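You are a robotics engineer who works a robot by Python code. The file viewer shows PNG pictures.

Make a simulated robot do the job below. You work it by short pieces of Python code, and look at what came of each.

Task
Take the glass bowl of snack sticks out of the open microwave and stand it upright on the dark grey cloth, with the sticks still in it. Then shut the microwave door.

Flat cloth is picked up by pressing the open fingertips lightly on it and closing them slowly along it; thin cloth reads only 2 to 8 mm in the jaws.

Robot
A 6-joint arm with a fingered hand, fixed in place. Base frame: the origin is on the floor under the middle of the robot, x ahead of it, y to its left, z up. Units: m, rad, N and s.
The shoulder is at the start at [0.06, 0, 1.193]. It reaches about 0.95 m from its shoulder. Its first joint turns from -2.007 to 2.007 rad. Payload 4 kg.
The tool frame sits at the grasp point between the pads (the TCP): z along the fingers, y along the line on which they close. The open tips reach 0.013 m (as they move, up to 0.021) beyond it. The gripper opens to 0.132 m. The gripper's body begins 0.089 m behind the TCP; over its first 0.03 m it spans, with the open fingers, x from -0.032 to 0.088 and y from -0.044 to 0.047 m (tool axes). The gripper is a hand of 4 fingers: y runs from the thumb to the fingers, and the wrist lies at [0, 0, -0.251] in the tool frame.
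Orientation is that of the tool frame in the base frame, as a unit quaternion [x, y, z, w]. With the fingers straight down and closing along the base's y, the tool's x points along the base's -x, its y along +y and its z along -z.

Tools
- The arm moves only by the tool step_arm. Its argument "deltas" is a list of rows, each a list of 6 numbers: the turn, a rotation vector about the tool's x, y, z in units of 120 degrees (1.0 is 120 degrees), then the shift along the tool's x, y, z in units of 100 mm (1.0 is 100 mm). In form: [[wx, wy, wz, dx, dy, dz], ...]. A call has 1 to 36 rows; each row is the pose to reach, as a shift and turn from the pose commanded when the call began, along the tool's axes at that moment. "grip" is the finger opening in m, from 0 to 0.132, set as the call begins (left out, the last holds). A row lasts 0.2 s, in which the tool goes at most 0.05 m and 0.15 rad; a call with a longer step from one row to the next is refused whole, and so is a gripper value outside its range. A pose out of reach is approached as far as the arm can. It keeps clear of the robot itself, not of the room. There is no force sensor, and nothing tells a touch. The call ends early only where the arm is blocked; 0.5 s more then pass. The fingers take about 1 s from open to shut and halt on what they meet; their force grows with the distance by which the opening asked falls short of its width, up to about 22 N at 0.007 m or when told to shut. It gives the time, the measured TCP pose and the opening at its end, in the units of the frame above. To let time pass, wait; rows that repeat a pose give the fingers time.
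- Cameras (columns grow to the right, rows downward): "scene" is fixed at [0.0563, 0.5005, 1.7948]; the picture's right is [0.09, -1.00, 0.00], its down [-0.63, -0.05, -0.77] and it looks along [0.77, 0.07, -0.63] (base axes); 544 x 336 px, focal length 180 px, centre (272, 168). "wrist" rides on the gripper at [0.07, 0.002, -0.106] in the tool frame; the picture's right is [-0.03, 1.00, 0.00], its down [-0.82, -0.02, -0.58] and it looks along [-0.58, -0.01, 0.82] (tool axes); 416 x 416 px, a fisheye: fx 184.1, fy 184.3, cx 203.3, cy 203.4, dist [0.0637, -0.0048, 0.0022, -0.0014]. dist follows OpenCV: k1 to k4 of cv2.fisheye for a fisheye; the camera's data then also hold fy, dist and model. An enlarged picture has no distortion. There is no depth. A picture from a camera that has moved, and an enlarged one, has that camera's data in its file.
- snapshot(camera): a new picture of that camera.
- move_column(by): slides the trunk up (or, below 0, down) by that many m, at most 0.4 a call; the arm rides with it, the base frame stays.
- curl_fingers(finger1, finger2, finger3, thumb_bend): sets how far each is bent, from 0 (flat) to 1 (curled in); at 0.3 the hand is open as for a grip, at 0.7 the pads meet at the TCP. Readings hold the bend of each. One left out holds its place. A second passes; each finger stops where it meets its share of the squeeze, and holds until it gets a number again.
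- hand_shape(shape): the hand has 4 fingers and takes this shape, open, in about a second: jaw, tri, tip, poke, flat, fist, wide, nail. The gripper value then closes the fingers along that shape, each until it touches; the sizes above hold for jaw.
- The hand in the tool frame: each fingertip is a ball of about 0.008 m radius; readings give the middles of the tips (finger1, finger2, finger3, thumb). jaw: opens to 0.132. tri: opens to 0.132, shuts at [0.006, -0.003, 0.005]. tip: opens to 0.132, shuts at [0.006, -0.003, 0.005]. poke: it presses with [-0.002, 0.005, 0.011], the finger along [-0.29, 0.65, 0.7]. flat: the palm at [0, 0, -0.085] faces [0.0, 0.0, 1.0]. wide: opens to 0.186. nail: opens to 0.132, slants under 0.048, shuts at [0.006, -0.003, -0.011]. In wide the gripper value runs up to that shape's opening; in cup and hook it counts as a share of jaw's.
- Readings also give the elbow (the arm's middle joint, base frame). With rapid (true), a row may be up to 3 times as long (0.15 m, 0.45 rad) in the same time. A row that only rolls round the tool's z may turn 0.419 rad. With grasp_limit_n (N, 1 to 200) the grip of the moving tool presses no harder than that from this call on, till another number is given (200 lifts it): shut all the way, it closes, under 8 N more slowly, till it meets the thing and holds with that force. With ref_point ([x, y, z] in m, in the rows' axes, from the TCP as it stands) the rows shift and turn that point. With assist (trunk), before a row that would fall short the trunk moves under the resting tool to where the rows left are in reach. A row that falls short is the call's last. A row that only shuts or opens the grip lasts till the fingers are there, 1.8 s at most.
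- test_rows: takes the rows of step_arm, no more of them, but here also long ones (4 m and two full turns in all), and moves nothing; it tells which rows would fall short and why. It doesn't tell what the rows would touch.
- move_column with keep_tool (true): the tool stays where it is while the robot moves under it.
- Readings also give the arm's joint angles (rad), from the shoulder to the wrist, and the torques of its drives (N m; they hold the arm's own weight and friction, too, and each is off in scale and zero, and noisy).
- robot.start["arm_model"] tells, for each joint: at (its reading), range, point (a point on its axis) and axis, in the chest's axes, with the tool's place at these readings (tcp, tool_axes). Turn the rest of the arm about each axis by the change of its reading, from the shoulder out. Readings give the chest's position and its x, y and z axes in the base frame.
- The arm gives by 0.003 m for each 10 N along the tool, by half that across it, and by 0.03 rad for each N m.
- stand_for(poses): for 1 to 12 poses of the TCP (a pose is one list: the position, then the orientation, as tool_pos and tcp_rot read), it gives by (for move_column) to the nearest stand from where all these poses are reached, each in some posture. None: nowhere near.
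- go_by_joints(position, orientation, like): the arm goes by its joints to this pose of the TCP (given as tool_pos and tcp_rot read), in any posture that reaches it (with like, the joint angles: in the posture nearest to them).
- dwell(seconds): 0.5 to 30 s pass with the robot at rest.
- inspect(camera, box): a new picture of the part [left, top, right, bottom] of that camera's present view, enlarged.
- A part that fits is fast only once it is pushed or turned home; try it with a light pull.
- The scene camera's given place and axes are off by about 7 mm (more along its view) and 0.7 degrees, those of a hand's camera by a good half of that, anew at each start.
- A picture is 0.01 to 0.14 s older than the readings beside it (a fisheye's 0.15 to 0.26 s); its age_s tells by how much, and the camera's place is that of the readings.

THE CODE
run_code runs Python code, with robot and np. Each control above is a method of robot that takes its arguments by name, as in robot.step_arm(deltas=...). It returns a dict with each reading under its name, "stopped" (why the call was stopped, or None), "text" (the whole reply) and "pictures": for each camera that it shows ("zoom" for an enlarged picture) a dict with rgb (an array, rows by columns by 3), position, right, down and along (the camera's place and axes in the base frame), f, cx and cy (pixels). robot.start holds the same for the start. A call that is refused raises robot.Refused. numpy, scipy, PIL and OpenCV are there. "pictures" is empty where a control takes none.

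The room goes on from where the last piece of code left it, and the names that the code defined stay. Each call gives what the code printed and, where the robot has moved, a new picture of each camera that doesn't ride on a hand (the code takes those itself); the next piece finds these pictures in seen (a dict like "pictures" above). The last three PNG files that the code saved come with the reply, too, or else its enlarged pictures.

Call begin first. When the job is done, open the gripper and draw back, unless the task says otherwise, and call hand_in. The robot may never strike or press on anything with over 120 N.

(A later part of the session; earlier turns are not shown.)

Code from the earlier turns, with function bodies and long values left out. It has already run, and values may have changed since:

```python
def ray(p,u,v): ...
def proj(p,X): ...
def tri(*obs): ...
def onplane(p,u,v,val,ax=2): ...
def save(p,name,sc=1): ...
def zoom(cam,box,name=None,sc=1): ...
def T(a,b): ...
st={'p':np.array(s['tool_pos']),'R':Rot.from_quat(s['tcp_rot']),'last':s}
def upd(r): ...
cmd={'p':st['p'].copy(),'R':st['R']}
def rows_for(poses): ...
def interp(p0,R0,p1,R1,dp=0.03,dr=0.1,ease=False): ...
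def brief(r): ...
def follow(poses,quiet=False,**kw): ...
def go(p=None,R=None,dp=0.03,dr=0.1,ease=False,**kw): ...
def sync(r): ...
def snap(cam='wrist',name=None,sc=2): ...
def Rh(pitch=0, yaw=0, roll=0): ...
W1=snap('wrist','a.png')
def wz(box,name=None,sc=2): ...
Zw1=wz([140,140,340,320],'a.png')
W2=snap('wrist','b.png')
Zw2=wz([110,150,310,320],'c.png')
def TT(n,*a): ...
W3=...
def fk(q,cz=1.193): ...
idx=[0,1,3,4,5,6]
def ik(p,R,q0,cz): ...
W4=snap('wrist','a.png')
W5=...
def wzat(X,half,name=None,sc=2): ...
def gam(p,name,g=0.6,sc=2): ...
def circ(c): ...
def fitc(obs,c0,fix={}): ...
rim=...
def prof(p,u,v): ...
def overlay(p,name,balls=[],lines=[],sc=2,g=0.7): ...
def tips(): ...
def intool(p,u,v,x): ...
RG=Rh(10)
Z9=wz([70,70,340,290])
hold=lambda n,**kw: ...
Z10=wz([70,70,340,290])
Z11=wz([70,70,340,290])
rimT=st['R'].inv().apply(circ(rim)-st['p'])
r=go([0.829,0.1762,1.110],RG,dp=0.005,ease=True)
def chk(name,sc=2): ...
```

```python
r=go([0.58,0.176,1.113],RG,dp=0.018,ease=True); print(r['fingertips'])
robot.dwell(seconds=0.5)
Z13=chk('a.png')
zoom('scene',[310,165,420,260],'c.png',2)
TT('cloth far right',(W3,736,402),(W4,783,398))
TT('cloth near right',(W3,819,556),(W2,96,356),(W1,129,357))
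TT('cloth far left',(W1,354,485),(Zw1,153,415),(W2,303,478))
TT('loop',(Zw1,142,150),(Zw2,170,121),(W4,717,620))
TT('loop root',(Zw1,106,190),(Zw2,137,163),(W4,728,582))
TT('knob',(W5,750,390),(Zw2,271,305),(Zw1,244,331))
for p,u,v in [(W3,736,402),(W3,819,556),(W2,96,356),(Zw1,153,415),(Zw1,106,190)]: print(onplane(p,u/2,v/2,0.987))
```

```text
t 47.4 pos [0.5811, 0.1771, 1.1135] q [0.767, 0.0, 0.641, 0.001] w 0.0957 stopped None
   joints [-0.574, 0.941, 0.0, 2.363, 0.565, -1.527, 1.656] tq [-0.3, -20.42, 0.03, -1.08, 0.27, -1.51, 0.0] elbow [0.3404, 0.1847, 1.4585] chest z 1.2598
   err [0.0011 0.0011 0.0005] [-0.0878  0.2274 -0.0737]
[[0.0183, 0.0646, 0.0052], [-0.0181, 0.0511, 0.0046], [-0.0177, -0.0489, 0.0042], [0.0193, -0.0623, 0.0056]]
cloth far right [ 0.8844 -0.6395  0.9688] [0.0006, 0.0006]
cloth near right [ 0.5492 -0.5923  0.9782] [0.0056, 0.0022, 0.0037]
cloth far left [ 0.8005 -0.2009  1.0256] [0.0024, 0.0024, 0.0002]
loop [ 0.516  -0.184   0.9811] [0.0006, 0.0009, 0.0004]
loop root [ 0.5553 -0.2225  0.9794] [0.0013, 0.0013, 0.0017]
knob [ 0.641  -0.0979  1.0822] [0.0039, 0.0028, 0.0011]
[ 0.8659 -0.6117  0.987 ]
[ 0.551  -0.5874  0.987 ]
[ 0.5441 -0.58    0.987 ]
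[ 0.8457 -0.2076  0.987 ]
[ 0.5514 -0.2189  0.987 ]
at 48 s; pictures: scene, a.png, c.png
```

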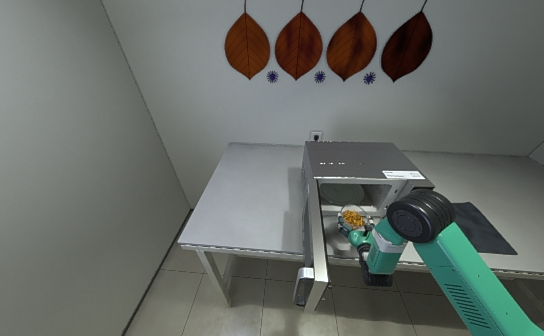

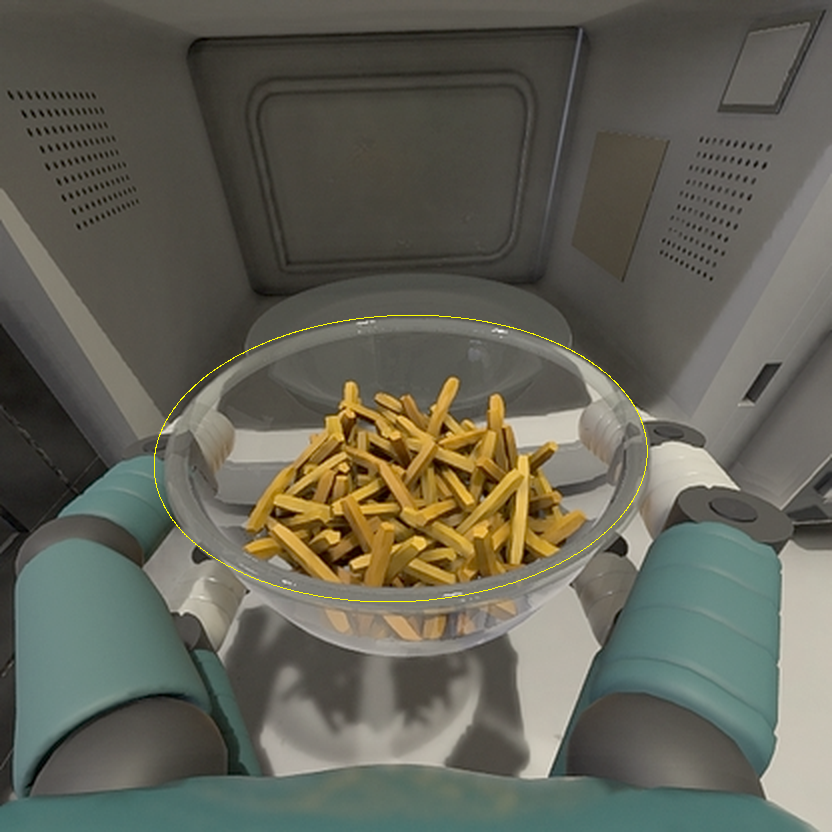

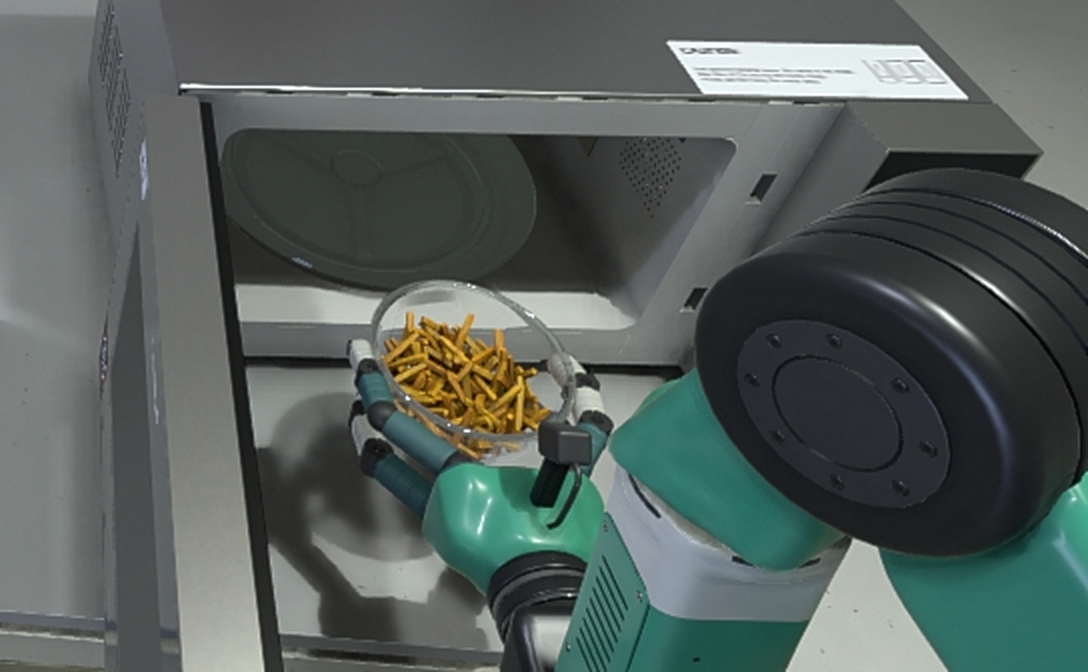

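```python
from scipy.interpolate import CubicSpline
way=np.array([[0.58,0.176,1.113,0],[0.555,0.10,1.113,-14],[0.535,0.0,1.11,-34],[0.53,-0.10,1.105,-46],[0.545,-0.21,1.10,-46],[0.61,-0.325,1.09,-40],[0.695,-0.40,1.08,-35]])
dd=np.r_[0,np.cumsum(np.linalg.norm(np.diff(way[:,:3],axis=0),axis=1))]
cs=CubicSpline(dd/dd[-1],way)
N=60; ts=np.arange(1,N+1)/N; ts=3*ts**2-2*ts**3
ts=np.arange(1,37)/36; ts=3*ts**2-2*ts**3
path=[(w[:3],Rh(10,w[3])) for w in cs(ts)]
q=st['last']['joint angles']
for p,R in path[1::2]:
    q,e=ik(p,R,q,1.2598); P,_=fk(q,1.2598); print(p,q[idx].round(2),round(e,4),'wrist',P[5].round(3))
print(robot.test_rows(deltas=rows_for(path))['text'])
q,e=ik(np.array([0.695,-0.40,1.012]),Rh(10,-35),q,1.2598); print(q,fk(q,1.2598)[0][5])
```

```text
[0.578  0.1707 1.1131] [-0.57  0.94  2.37  0.58 -1.54  1.67] 0.0 wrist [0.331 0.174 1.157]
[0.5724 0.1554 1.1132] [-0.57  0.94  2.4   0.62 -1.56  1.69] 0.0 wrist [0.325 0.17  1.157]
[0.5643 0.1313 1.1133] [-0.57  0.95  2.42  0.69 -1.57  1.72] 0.0 wrist [0.319 0.165 1.157]
[0.5548 0.0993 1.113 ] [-0.56  0.95  2.44  0.79 -1.57  1.75] 0.0 wrist [0.315 0.16  1.157]
[0.5453 0.0605 1.1122] [-0.54  0.95  2.45  0.91 -1.55  1.78] 0.0 wrist [0.316 0.154 1.156]
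[0.5372 0.016  1.1107] [-0.5   0.96  2.44  1.02 -1.53  1.79] 0.0 wrist [0.325 0.144 1.154]
[ 0.5318 -0.0327  1.1084] [-0.42  0.96  2.42  1.07 -1.51  1.78] 0.0 wrist [0.34  0.124 1.152]
[ 0.5298 -0.0844  1.1057] [-0.3   0.97  2.41  1.06 -1.51  1.78] 0.0 wrist [0.355 0.09  1.149]
[ 0.5319 -0.1377  1.1034] [-0.14  0.98  2.41  0.95 -1.54  1.77] 0.0 wrist [0.364 0.044 1.147]
[ 0.5398 -0.1903  1.1011] [ 0.03  0.98  2.4   0.77 -1.57  1.74] 0.0 wrist [ 0.37  -0.01   1.145]
[ 0.5558 -0.2393  1.0981] [ 0.2   0.99  2.34  0.57 -1.55  1.67] 0.0 wrist [ 0.38  -0.065  1.142]
[ 0.5788 -0.2828  1.0944] [ 0.33  1.    2.24  0.41 -1.48  1.61] 0.0 wrist [ 0.397 -0.115  1.138]
[ 0.6055 -0.3197  1.0906] [ 0.42  1.01  2.12  0.28 -1.39  1.57] 0.0 wrist [ 0.417 -0.159  1.134]
[ 0.6328 -0.3494  1.087 ] [ 0.48  1.04  1.99  0.2  -1.28  1.55] 0.0 wrist [ 0.439 -0.196  1.131]
[ 0.6575 -0.372   1.0841] [ 0.51  1.07  1.86  0.14 -1.19  1.54] 0.0 wrist [ 0.46  -0.224  1.128]
[ 0.6774 -0.3876  1.0818] [ 0.53  1.1   1.77  0.11 -1.12  1.54] 0.0 wrist [ 0.477 -0.243  1.125]
[ 0.6904 -0.3969  1.0805] [ 0.54  1.12  1.7   0.09 -1.07  1.54] 0.0 wrist [ 0.488 -0.254  1.124]
[ 0.695 -0.4    1.08 ] [ 0.54  1.13  1.67  0.08 -1.06  1.54] 0.0 wrist [ 0.492 -0.258  1.124]
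every row is in reach
fingertips at the last pose, as now bent (base frame): [[0.666, -0.457, 1.097], [0.668, -0.443, 1.061], [0.725, -0.361, 1.061], [0.738, -0.354, 1.098]]
[ 0.5381  1.2855  0.      1.5755  0.0797 -1.1166  1.5483] [ 0.4923 -0.258   1.0556]
at 48 s; pictures: scene
```

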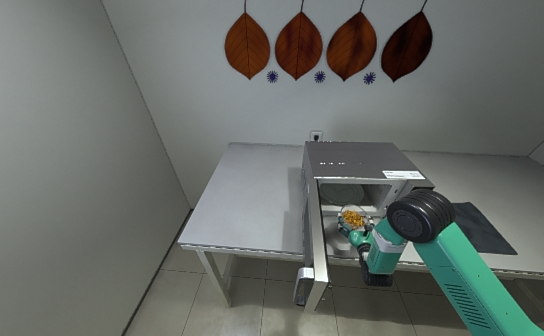

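```python
r=follow(path); print(r['fingertips'])
robot.dwell(seconds=0.5)
Z14=chk('a.png')
W14=snap('wrist','b.png')
Zs14=zoom('scene',[400,175,544,275],'c.png',2)
```

```text
t 55.4 pos [0.6957, -0.3997, 1.0789] q [0.73, -0.23, 0.613, 0.195] w 0.0948 stopped None
   joints [0.538, 1.129, 0.0, 1.67, 0.086, -1.054, 1.539] tq [-0.31, -25.06, 0.04, -4.75, 0.08, -1.51, 0.01] elbow [0.3767, -0.1866, 1.3911] chest z 1.2598
   err [ 0.0007  0.0003 -0.0011] [-0.1801  0.0147 -0.1069]
[[0.0178, 0.0631, 0.0053], [-0.0178, 0.0497, 0.0048], [-0.0185, -0.0479, 0.0047], [0.0193, -0.0623, 0.0056]]
at 56 s; pictures: scene, a.png, b.png, c.png
```

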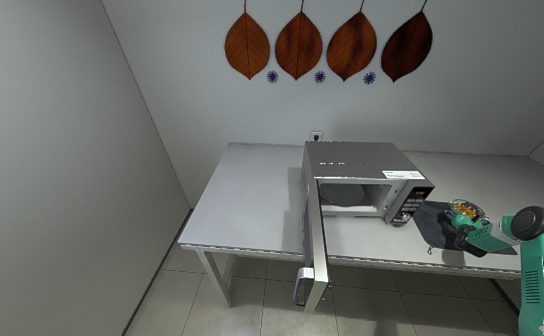

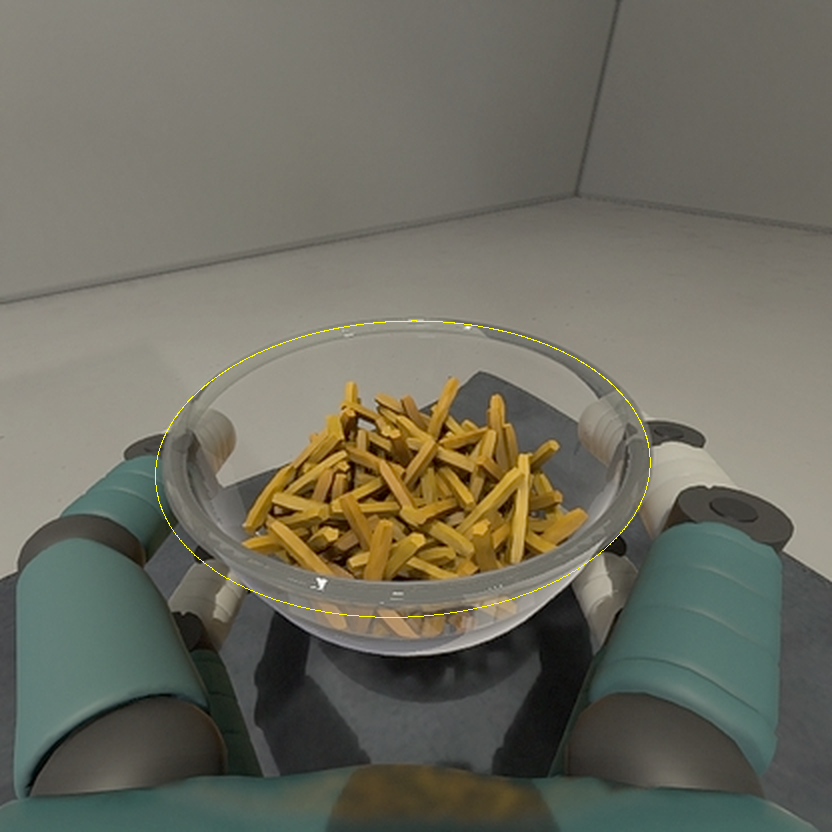

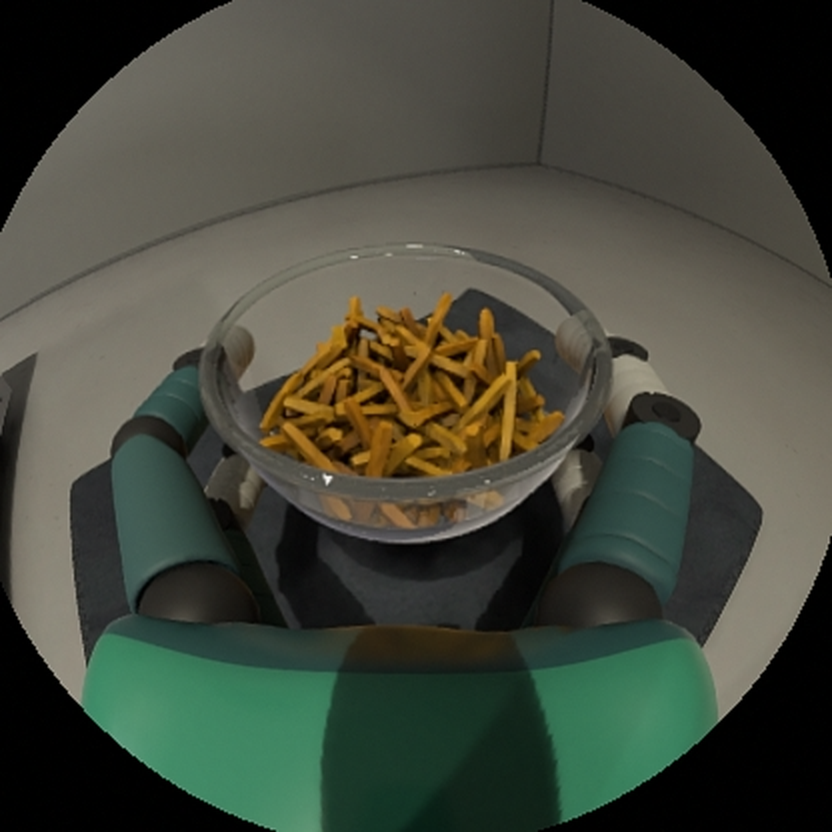

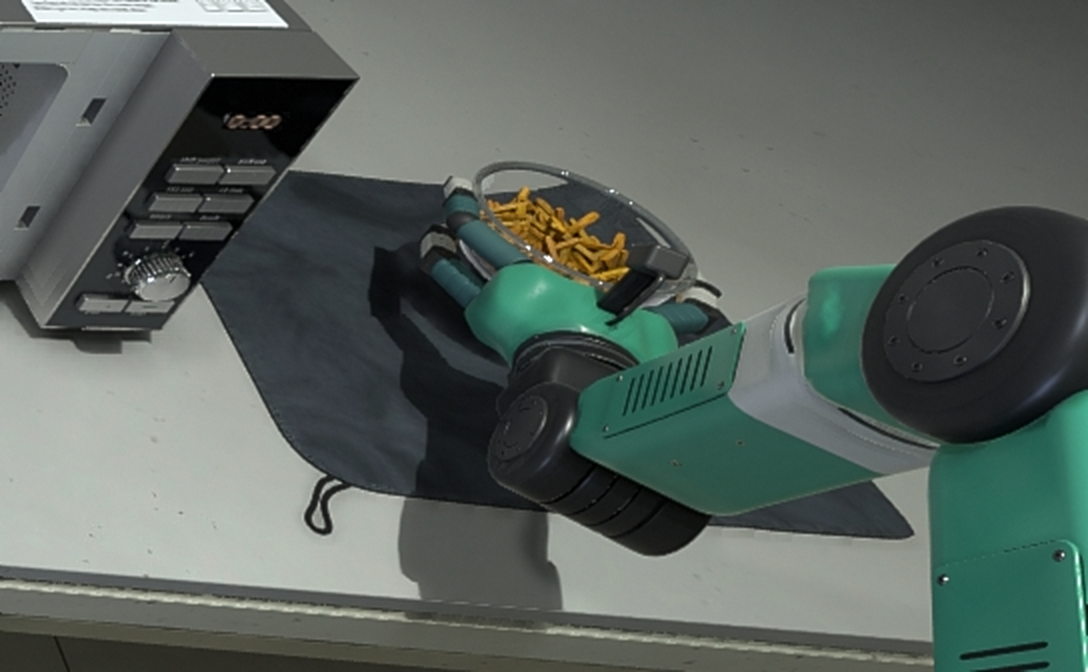

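```python
a=TT('cloth far right',(W3,736,402),(W4,783,398),(W14,472,288))
b=TT('cloth near right',(W3,819,556),(W2,96,356),(W1,129,357),(W14,763,513))
c=TT('cloth far left',(W1,354,485),(Zw1,153,415),(W14,72,486))
print('mid',(b+c)/2)
RP=Rh(10,-35)
go([0.698,-0.402,1.035],RP,dp=0.01,ease=True)
for z in [1.029,1.024,1.021]:
    r=go([0.698,-0.402,z],RP,dp=0.002,quiet=True); print(z,r['tool_pos'],r['joint torques'],r['gripper_width'])
robot.dwell(seconds=0.5)
Z15=chk('a.png'); W15=snap('wrist','b.png'); zoom('scene',[425,185,515,255],'c.png',2)
```

```text
cloth far right [ 0.8626 -0.5995  0.9914] [0.0031, 0.0028, 0.0015]
cloth near right [ 0.5457 -0.5821  0.9865] [0.0067, 0.0023, 0.0031, 0.0015]
cloth far left [ 0.8388 -0.2092  0.9918] [0.0032, 0.0023, 0.002]
mid [ 0.6923 -0.3956  0.9892]
t 57.6 pos [0.6978, -0.4025, 1.0349] q [0.73, -0.23, 0.613, 0.194] w 0.0953 stopped None
   joints [0.538, 1.237, 0.0, 1.595, 0.086, -1.089, 1.543] tq [-0.06, -25.47, -0.15, -4.66, -0.02, -1.5, 0.01] elbow [0.3862, -0.1952, 1.3546] chest z 1.2598
   err [-0.0002 -0.0005 -0.0001] [-0.0964 -0.0117 -0.0366]
1.029 [0.6982, -0.4025, 1.0292] [0.01, -25.93, 0.27, -4.35, -0.05, -1.59, 0.0] 0.0951
1.024 [0.6986, -0.403, 1.0222] [0.09, -25.91, 0.07, -4.47, -0.06, -1.58, 0.01] 0.095
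1.021 [0.7006, -0.402, 1.0197] [-0.34, -25.65, -0.08, -4.36, 0.03, -1.66, -0.02] 0.095
at 61 s; pictures: scene, a.png, b.png, c.png
```

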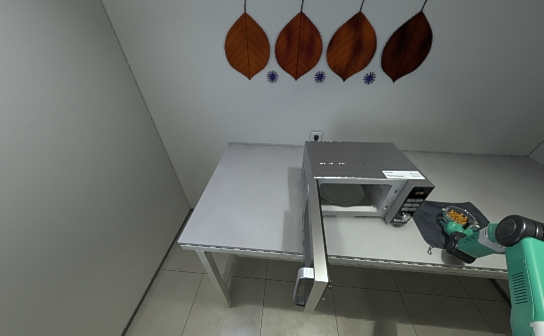

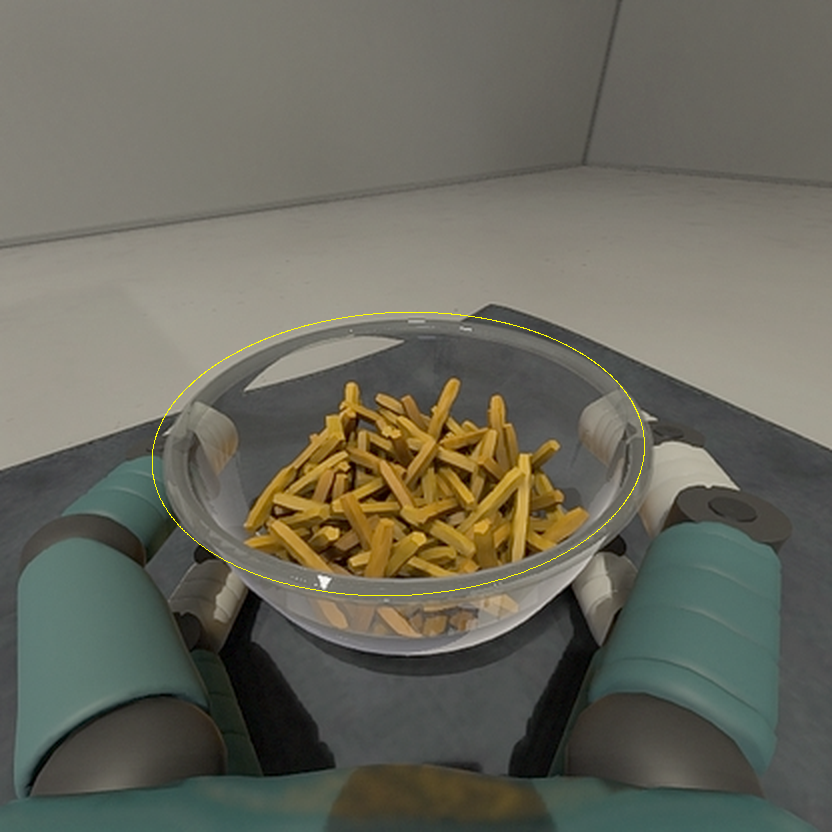

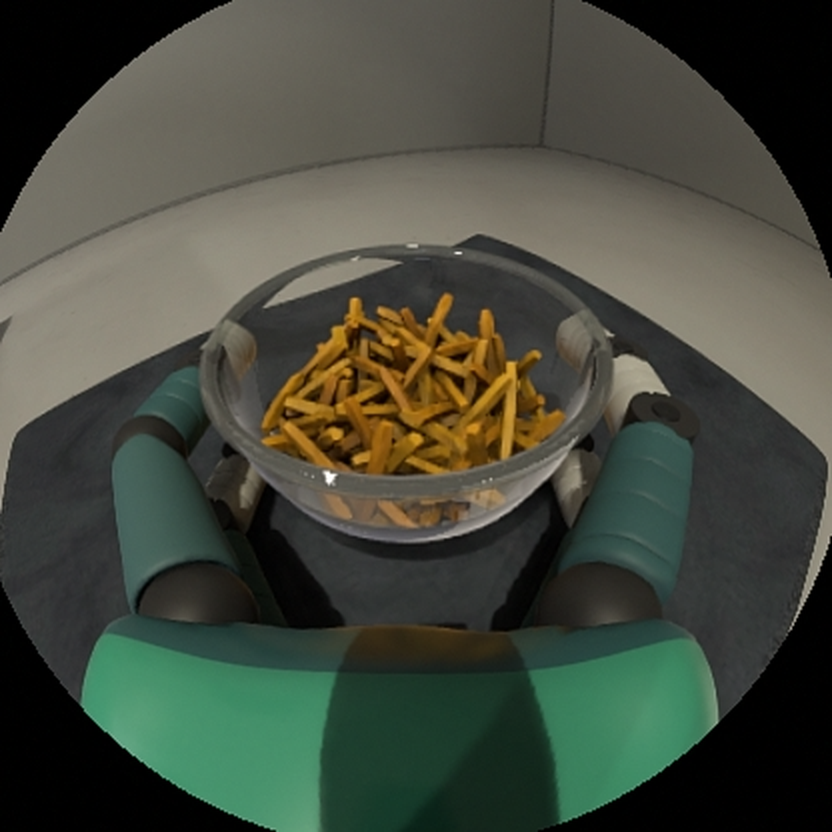

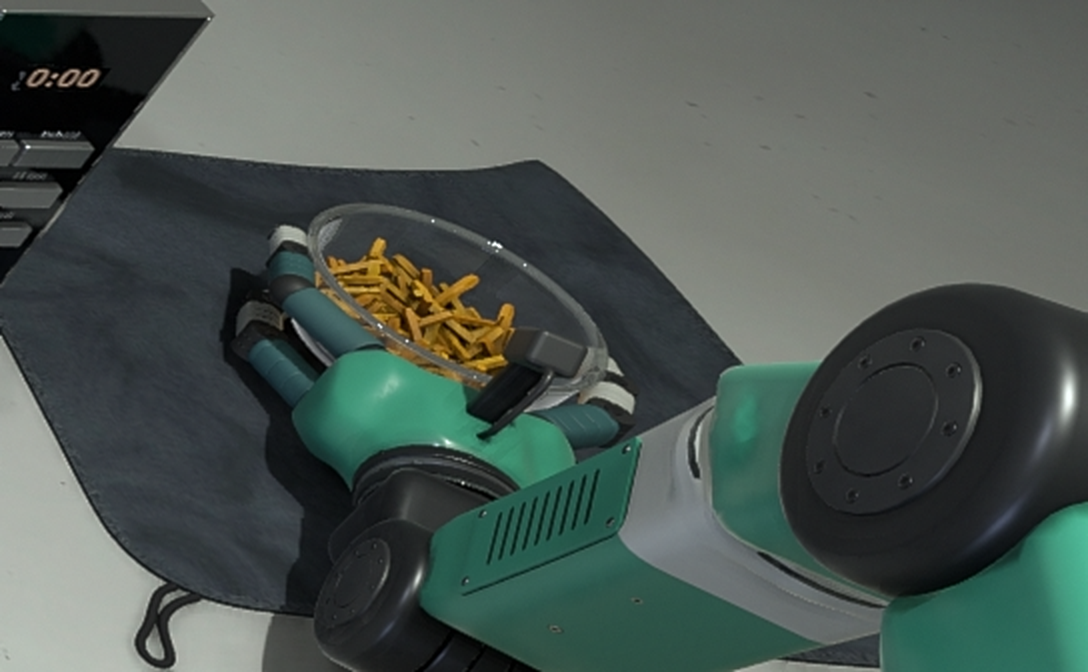

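```python
z=1.021
while z>1.005:
    z-=0.0015
    r=go([0.698,-0.402,z],RP,dp=0.002,quiet=True); print(round(z,4),r['tool_pos'],r['joint torques'],r['gripper_width'])
    if r['joint torques'][5]>-1.15 or r['stopped']: break
robot.dwell(seconds=0.5)
Z16=chk('a.png'); zoom('scene',[425,185,515,255],'c.png',2)
```

```text
1.0195 [0.7007, -0.4021, 1.0195] [0.25, -25.37, -0.04, -4.46, -0.02, -1.53, 0.02] 0.095
1.018 [0.698, -0.402, 1.018] [0.18, -23.48, -0.08, -3.52, 0.1, -0.86, 0.0] 0.0921
at 63 s; pictures: scene, a.png, c.png
```

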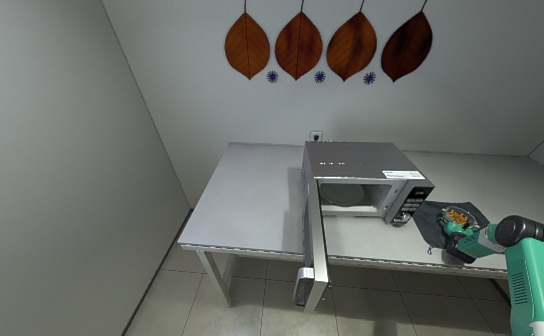

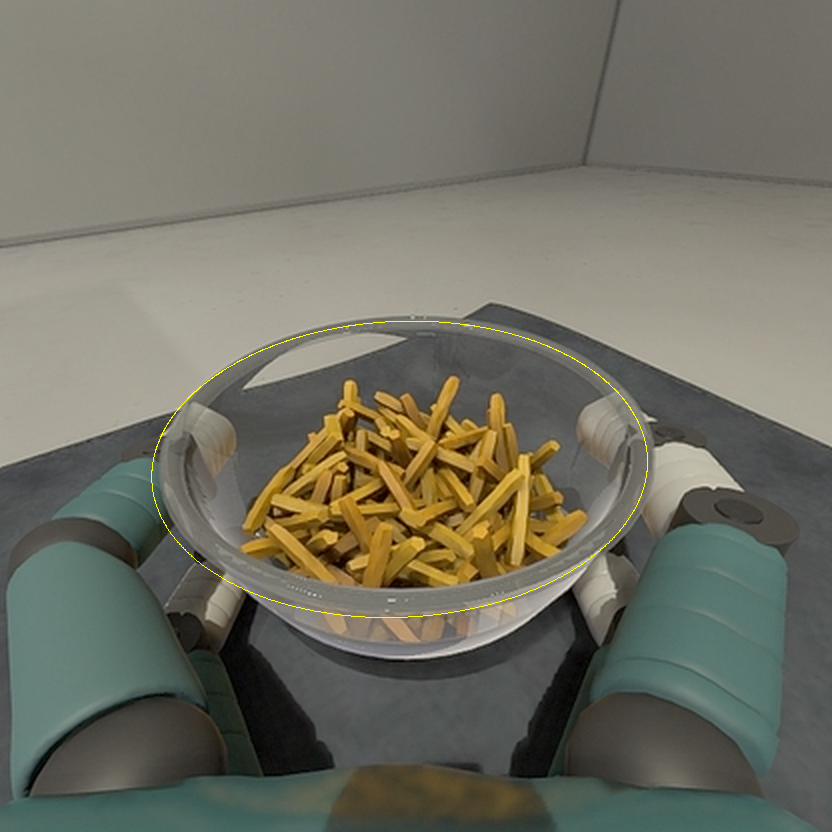

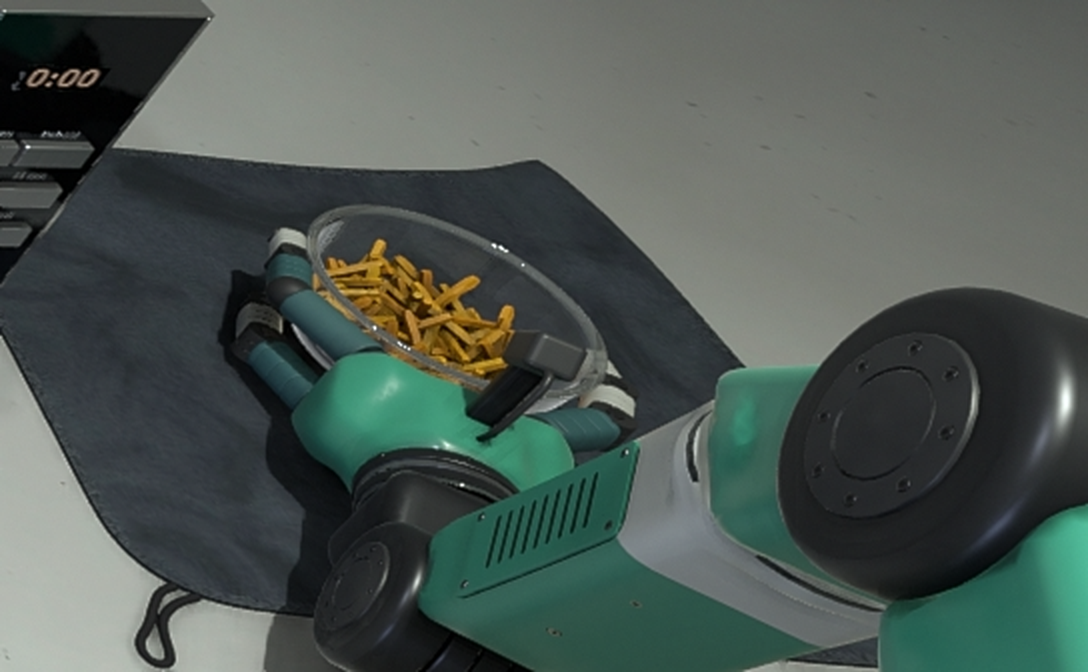

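```python
for g in [0.105,0.12,0.135,0.16]:
    r=hold(3,grip=g,quiet=True); print(g,r['gripper_width'],r['fingertips'],r['joint torques'])
robot.dwell(seconds=0.5)
Z17=chk('a.png'); zoom('scene',[425,185,515,255],'c.png',2)
```

```text
0.105 0.1013 [[0.0181, 0.063, 0.0052], [-0.0175, 0.0495, 0.0068], [-0.0173, -0.0483, 0.007], [0.018, -0.0624, 0.0052]] [0.14, -22.07, 0.08, -2.69, 0.02, -0.5, 0.02]
0.12 0.1204 [[0.018, 0.0685, 0.005], [-0.0181, 0.0698, 0.0046], [-0.0182, -0.0701, 0.0035], [0.0185, -0.068, 0.0049]] [-0.49, -22.09, -0.13, -2.68, -0.21, -0.43, 0.01]
0.135 0.1367 [[0.0179, 0.0759, 0.0041], [-0.0182, 0.0762, 0.0038], [-0.0177, -0.0766, 0.0031], [0.0184, -0.0761, 0.0041]] [0.41, -21.9, -0.08, -2.41, 0.07, -0.46, 0.05]
0.16 0.1612 [[0.0173, 0.0872, -0.0041], [-0.0177, 0.0883, -0.0038], [-0.0182, -0.0874, -0.004], [0.0183, -0.0883, -0.0041]] [-0.04, -24.23, 0.08, -3.72, 0.01, -1.0, 0.03]
at 70 s; pictures: scene, a.png, c.png
```

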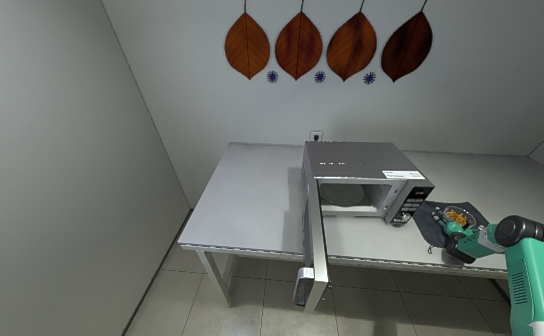

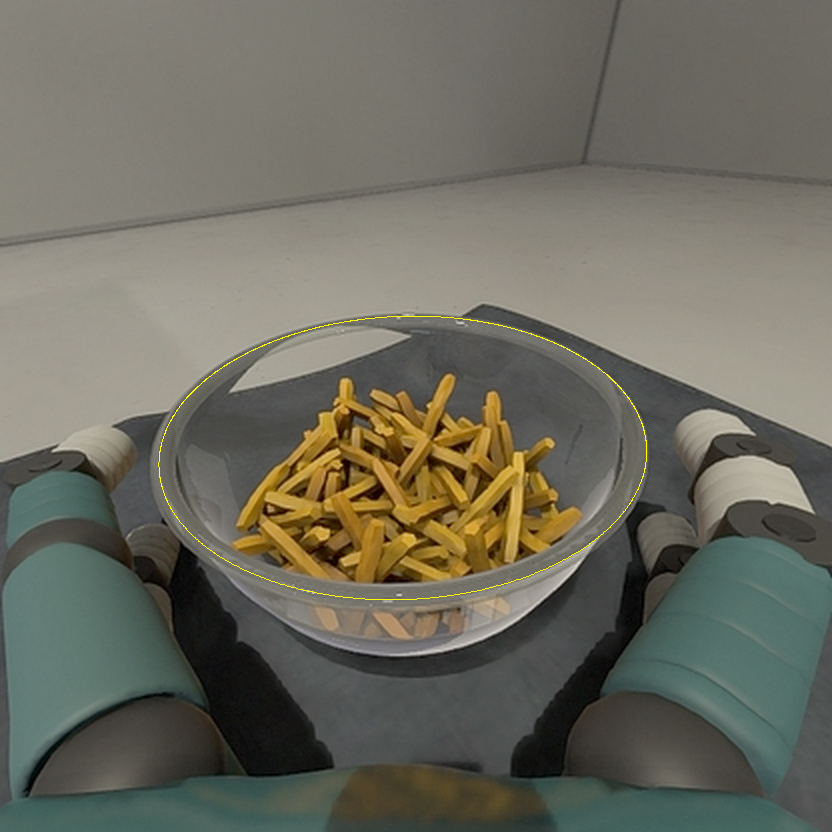

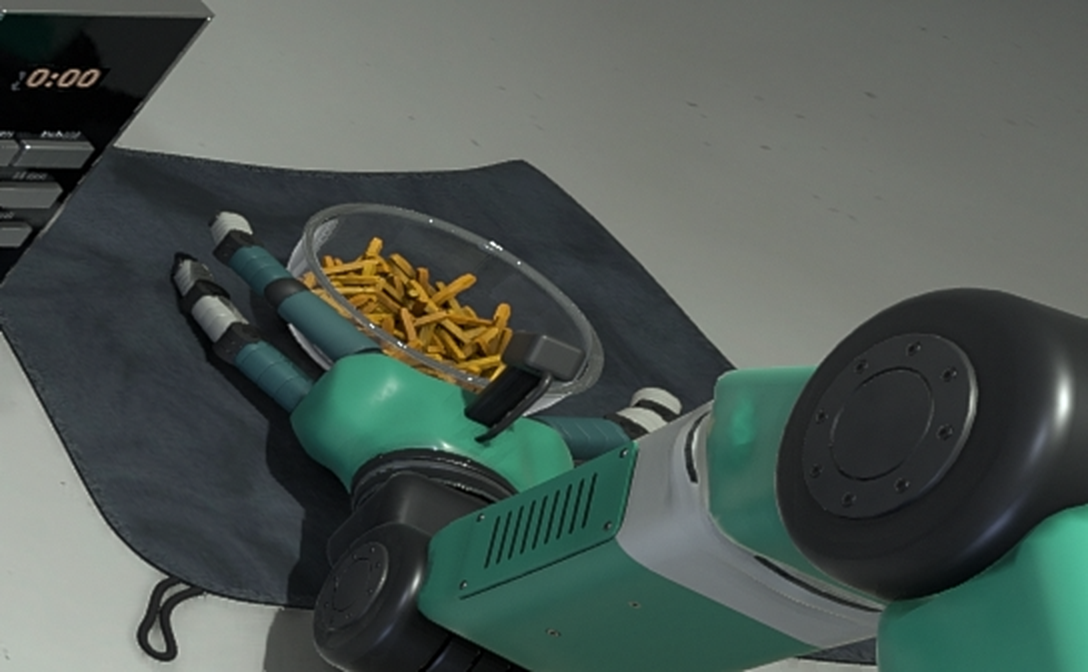

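```python
back=-RP.apply([0,0,1]); 
p=cmd['p']+[0,0,0.012]+back*0.003
go(p,RP,dp=0.005,quiet=True)
go(p+back*0.10+[0,0,0.02],RP,dp=0.015,ease=True)
robot.dwell(seconds=0.5)
Z18=wz([70,60,340,280],'a.png')
go(cmd['p']+[0,0,0.16],RP,dp=0.03); robot.dwell(seconds=0.5)
W19=snap('wrist','b.png')
Zd=zoom('scene',[265,165,365,325],'c.png',2)
```

```text
t 73.3 pos [0.6154, -0.3443, 1.0676] q [0.731, -0.23, 0.613, 0.194] w 0.1614 stopped None
   joints [0.517, 1.082, 0.0, 2.033, 0.096, -1.37, 1.566] tq [-0.46, -21.95, -0.09, -1.75, 0.08, -1.15, 0.02] elbow [0.3758, -0.1797, 1.4106] chest z 1.2598
   err [ 0.0005 -0.0005 -0.0003] [-0.0742  0.0585 -0.0102]
t 75.7 pos [0.6179, -0.3418, 1.2266] q [0.73, -0.23, 0.613, 0.195] w 0.1614 stopped None
   joints [0.515, 0.672, 0.0, 2.129, 0.112, -1.058, 1.531] tq [-0.29, -19.08, -0.15, -4.15, 0.06, -0.96, 0.0] elbow [0.2967, -0.1331, 1.5416] chest z 1.2597
   err [ 0.003   0.002  -0.0013] [-0.1801  0.0147 -0.1069]
at 76 s; pictures: scene, a.png, b.png, c.png
```

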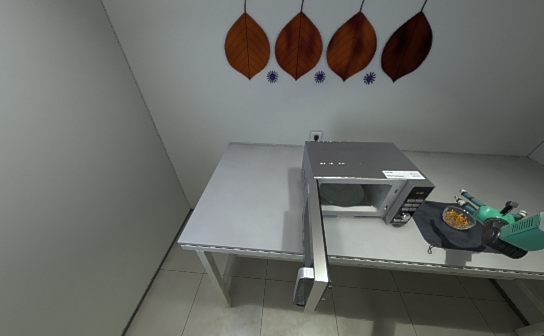

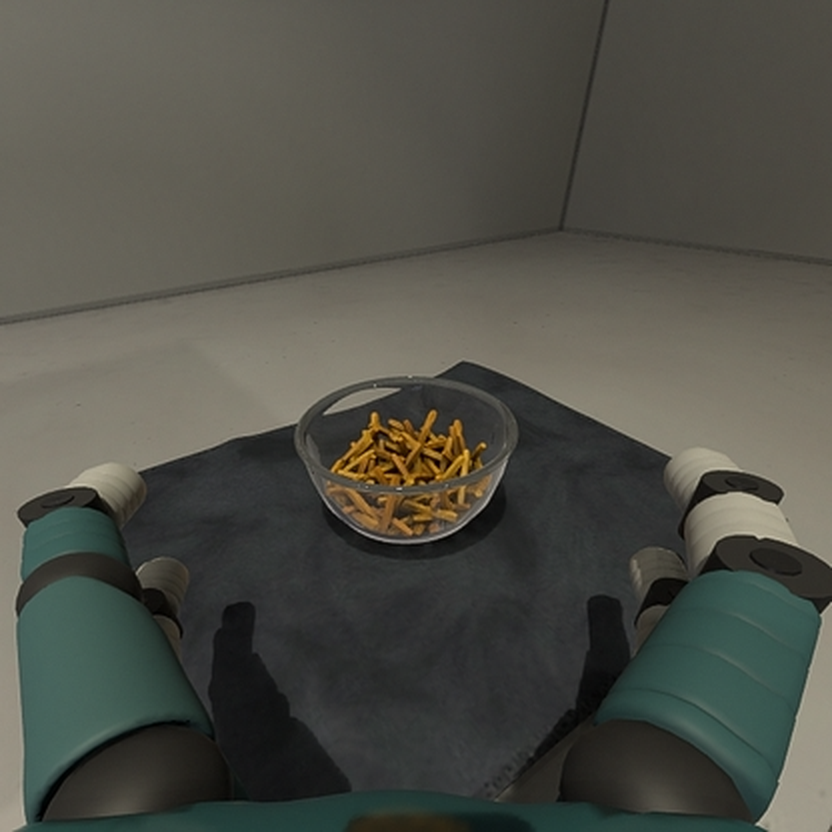

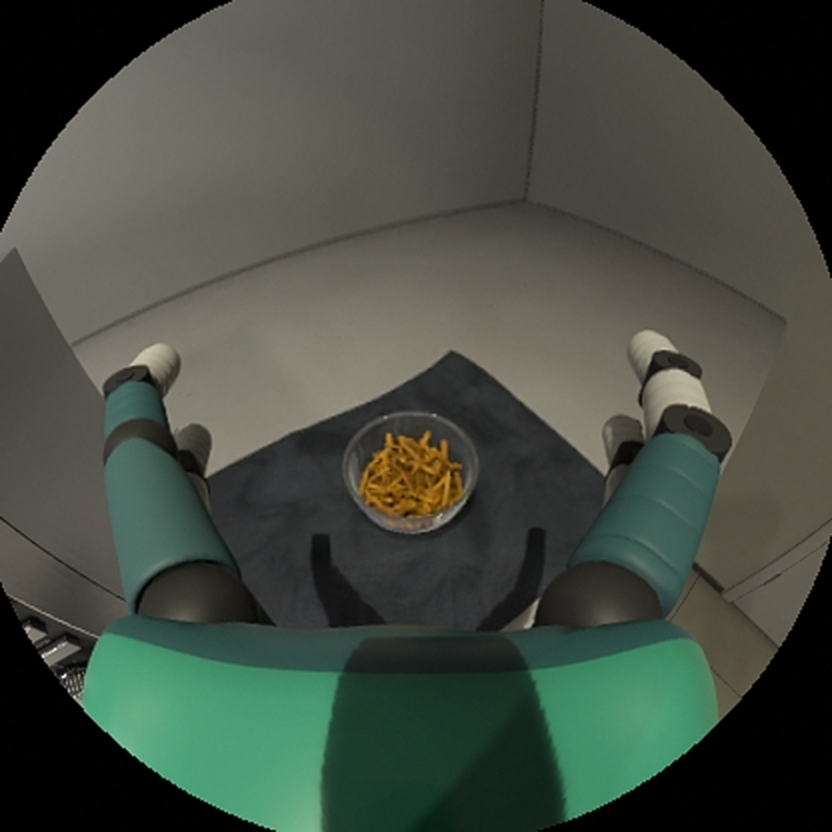

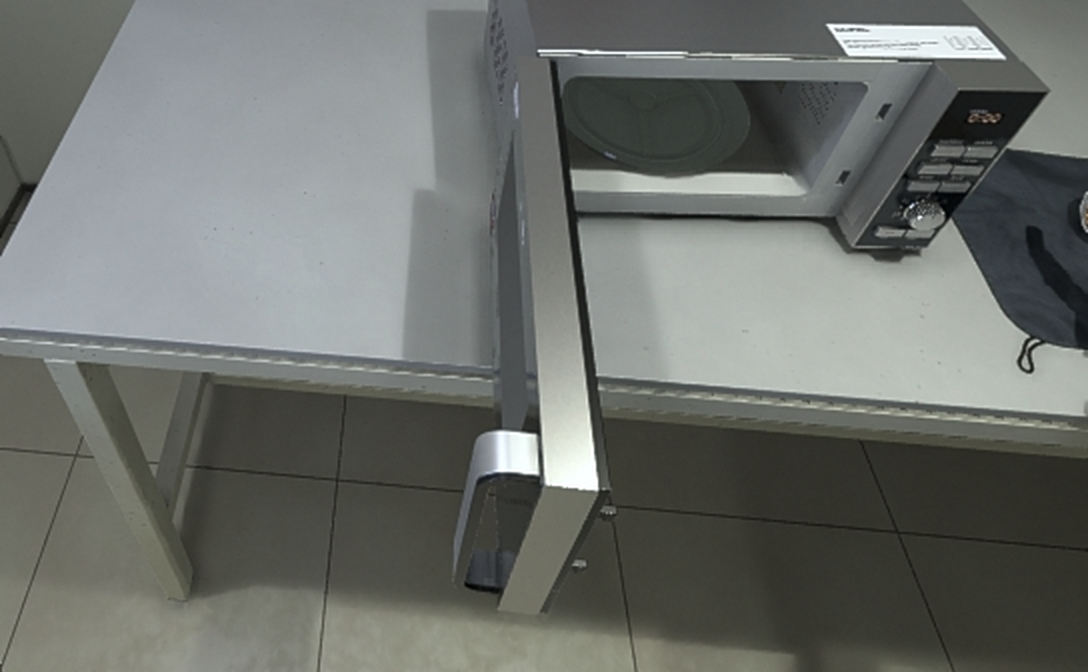

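```python
w0=cmd['p']-cmd['R'].apply([0,0,.251]); yaw=np.degrees(np.arctan2(w0[1],w0[0]-0.06)); print(w0,yaw)
poses=[(w0+Rh(10,yaw).apply([0,0,.251]),Rh(10,yaw))]
w1=np.array([w0[0],w0[1],1.66])
for t in np.linspace(0,1,25)[1:]:
    R=Rh(10+80*t,yaw); w=w0+(w1-w0)*t; poses.append((w+R.apply([0,0,.251]),R))
t=robot.test_rows(deltas=rows_for(poses))['text']; print(t)
if t.startswith('every'):
    follow(poses)
    upd(robot.hand_shape(shape='jaw'))
    pp=interp(cmd['p'],cmd['R'],[0.42,0.15,1.41],Rh(90,40),dp=0.035,dr=0.12)
    pp+=interp(*pp[-1],[0.38,0.42,1.41],Rh(90,90),dp=0.035,dr=0.12)
    t=robot.test_rows(deltas=rows_for(pp))['text']; print(t)
    q=st['last']['joint angles']
    for p,R in pp[::3]:
        q,e=ik(p,R,q,1.2598); print(p,q[idx].round(2),round(e,4))
```

```text
[ 0.4124 -0.202   1.2715] -29.824797908942976
every row is in reach
fingertips at the last pose, as now bent (base frame): [[0.385, -0.288, 1.413], [0.354, -0.27, 1.413], [0.442, -0.117, 1.412], [0.473, -0.135, 1.413]]
t 81.6 pos [0.4126, -0.2011, 1.4105] q [0.967, -0.256, 0.002, 0.001] w 0.1614 stopped None
   joints [0.518, 0.173, 0.0, 1.442, -0.002, 1.522, 1.571] tq [-0.43, -11.32, 0.03, -6.14, 0.0, 0.1, 0.05] elbow [0.1498, -0.0512, 1.6378] chest z 1.2597
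   err [0.0002 0.0009 0.0015] [-0.1697 -0.1919  0.1686]
every row is in reach
fingertips at the last pose, as now bent (base frame): [[0.455, 0.438, 1.405], [0.455, 0.402, 1.405], [0.307, 0.402, 1.405], [0.307, 0.438, 1.405]]
[ 0.4131 -0.17    1.4091] [ 0.45  0.14  1.49 -0.    1.51  1.53] 0.0
[ 0.4152 -0.074   1.4094] [ 0.21  0.06  1.59 -0.    1.49  1.44] 0.0
[0.4172 0.022  1.4096] [-0.06  0.05  1.6  -0.    1.49  1.38] 0.0
[0.4193 0.118  1.4099] [-0.32  0.1   1.54 -0.    1.5   1.3 ] 0.0
[0.41   0.2175 1.41  ] [-0.56  0.19  1.42 -0.    1.53  1.21] 0.0
[0.395  0.3187 1.41  ] [-0.76  0.34  1.21 -0.    1.6   1.09] 0.0
[0.38 0.42 1.41] [-0.92  0.56  0.82 -0.    1.76  0.92] 0.0
at 82 s; pictures: scene
```

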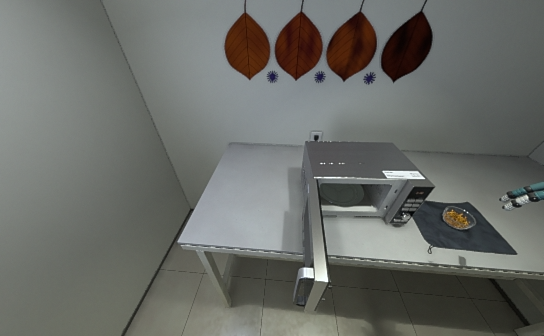

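```python
follow(pp); robot.dwell(seconds=0.5)
D1=snap('wrist','a.png')
go([0.36,0.49,1.33],Rh(90,90)); robot.dwell(seconds=0.5)
D2=snap('wrist','b.png')
```

```text
t 86.8 pos [0.3796, 0.4192, 1.4106] q [0.708, 0.706, 0.001, -0.001] w 0.1318 stopped None
   joints [-0.918, 0.565, 0.0, 0.822, 0.002, 1.754, 0.922] tq [-0.77, -17.91, 0.11, -5.36, 0.0, 0.05, -0.03] elbow [0.207, 0.19, 1.5688] chest z 1.2604
   err [-0.0004 -0.0008  0.0006] [ 0.1621  0.     -0.1621]
t 88.6 pos [0.3607, 0.4901, 1.3294] q [0.708, 0.706, -0.001, -0.001] w 0.1318 stopped None
   joints [-1.021, 0.686, 0.0, 0.869, 0.0, 1.588, 1.023] tq [-0.29, -21.26, 0.1, -5.64, 0.12, -0.06, 0.0] elbow [0.2043, 0.2352, 1.5375] chest z 1.2609
   err [ 0.0007  0.0001 -0.0006] [-0.      0.1621 -0.1621]
at 89 s; pictures: scene, a.png, b.png
```

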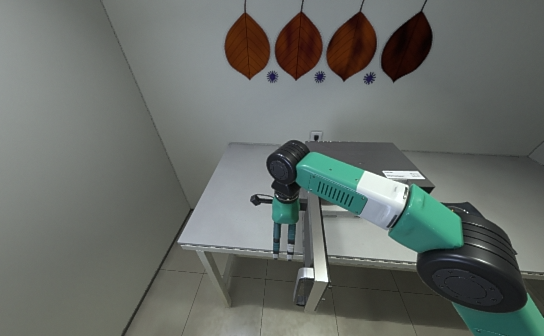

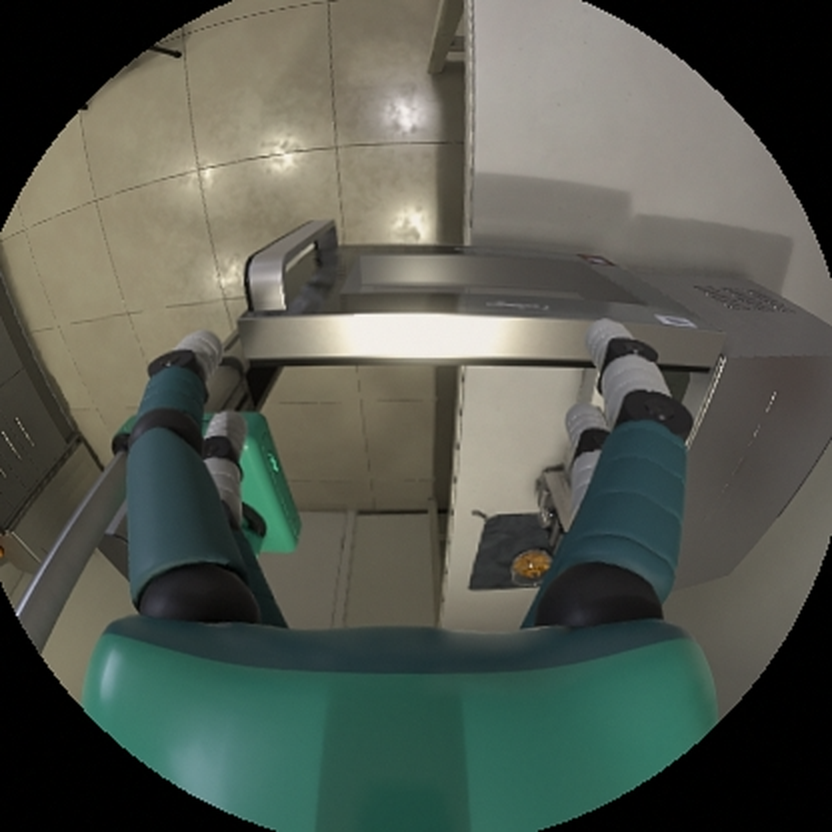

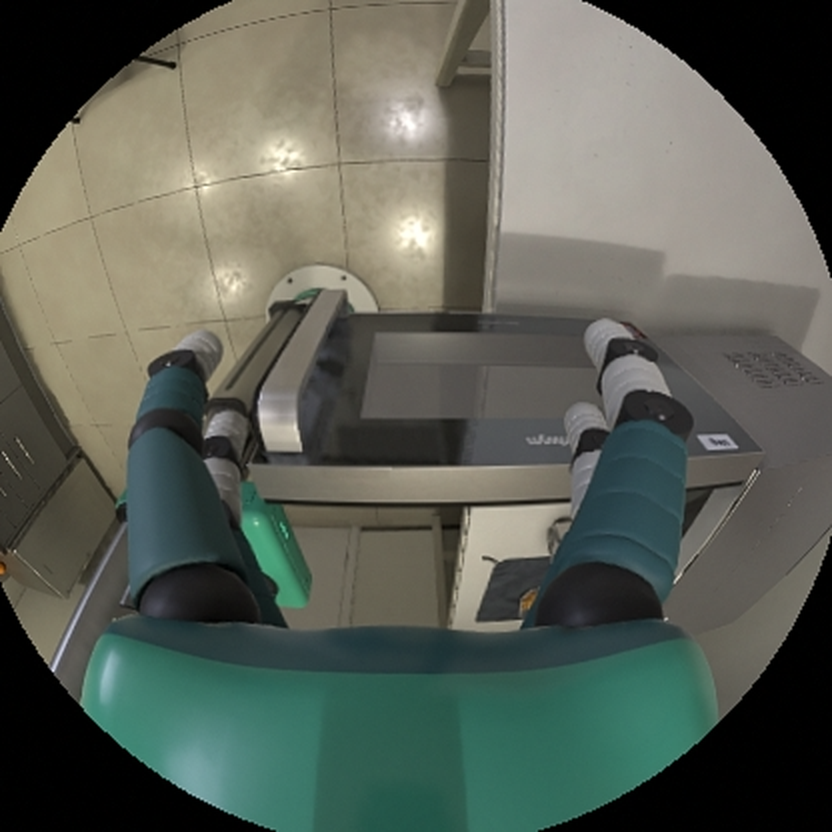

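```python
TT('free top outer',(D1,239,317),(D2,241,463))
TT('hinge top outer',(D1,724,331),(D2,764,453))
TT('handle root top (hinge side)',(D1,286,309),(D2,303,451))
TT('sticker',(D1,675,320),(D2,716,442))
TT('logo',(D1,517,306),(D2,547,441))
TT('win top-left',(D1,360,285),(D2,361,418))
for n,p,u,v in [('outer edge',D1,239,317),('outer',D1,420,313),('outer',D1,724,331),('inner',D1,243,360),('inner',D1,420,364),('inner',D1,715,371),('outer',D2,241,463),('outer',D2,420,466),('outer',D2,764,453),('inner',D2,420,504),('inner',D2,745,484),('mw corner',D1,727,356),('mw corner',D2,760,470)]:
    print(n,onplane(p,u/2,v/2,1.27))
print(onplane(W4,112/2,316/2,1.27),onplane(W3,0/2,346/2,1.27),onplane(W3,495/2,314/2,1.27),onplane(W3,635/2,316/2,1.27),onplane(W3,478/2,284/2,1.27))
Zh=wz([330,180,410,260],'a.png')
```

```text
free top outer [0.2512 0.4012 1.2696] [0.0033, 0.0033]
hinge top outer [0.6502 0.3934 1.2769] [0.0003, 0.0003]
handle root top (hinge side) [0.2878 0.3991 1.2555] [0.0001, 0.0001]
sticker [0.6089 0.3912 1.2559] [0.0001, 0.0001]
logo [0.4632 0.3897 1.2399] [0.0039, 0.0039]
win top-left [0.3342 0.4072 1.2308] [0.0085, 0.0085]
outer edge [0.2553 0.4006 1.27  ]
outer [0.3891 0.396  1.27  ]
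outer [0.6585 0.39   1.27  ]
inner [0.2492 0.3644 1.27  ]
inner [0.3887 0.3551 1.27  ]
inner [0.6668 0.3492 1.27  ]
outer [0.248  0.4008 1.27  ]
outer [0.366  0.3975 1.27  ]
outer [0.6646 0.3855 1.27  ]
inner [0.3658 0.3605 1.27  ]
inner [0.666  0.3475 1.27  ]
mw corner [0.675  0.3655 1.27  ]
mw corner [0.6757 0.3639 1.27  ]
[0.6671 0.359  1.27  ] [0.6732 0.3613 1.27  ] [ 0.6575 -0.0487  1.27  ] [ 0.6614 -0.139   1.27  ] [ 0.6941 -0.0451  1.27  ]
at 89 s; pictures: a.png
```

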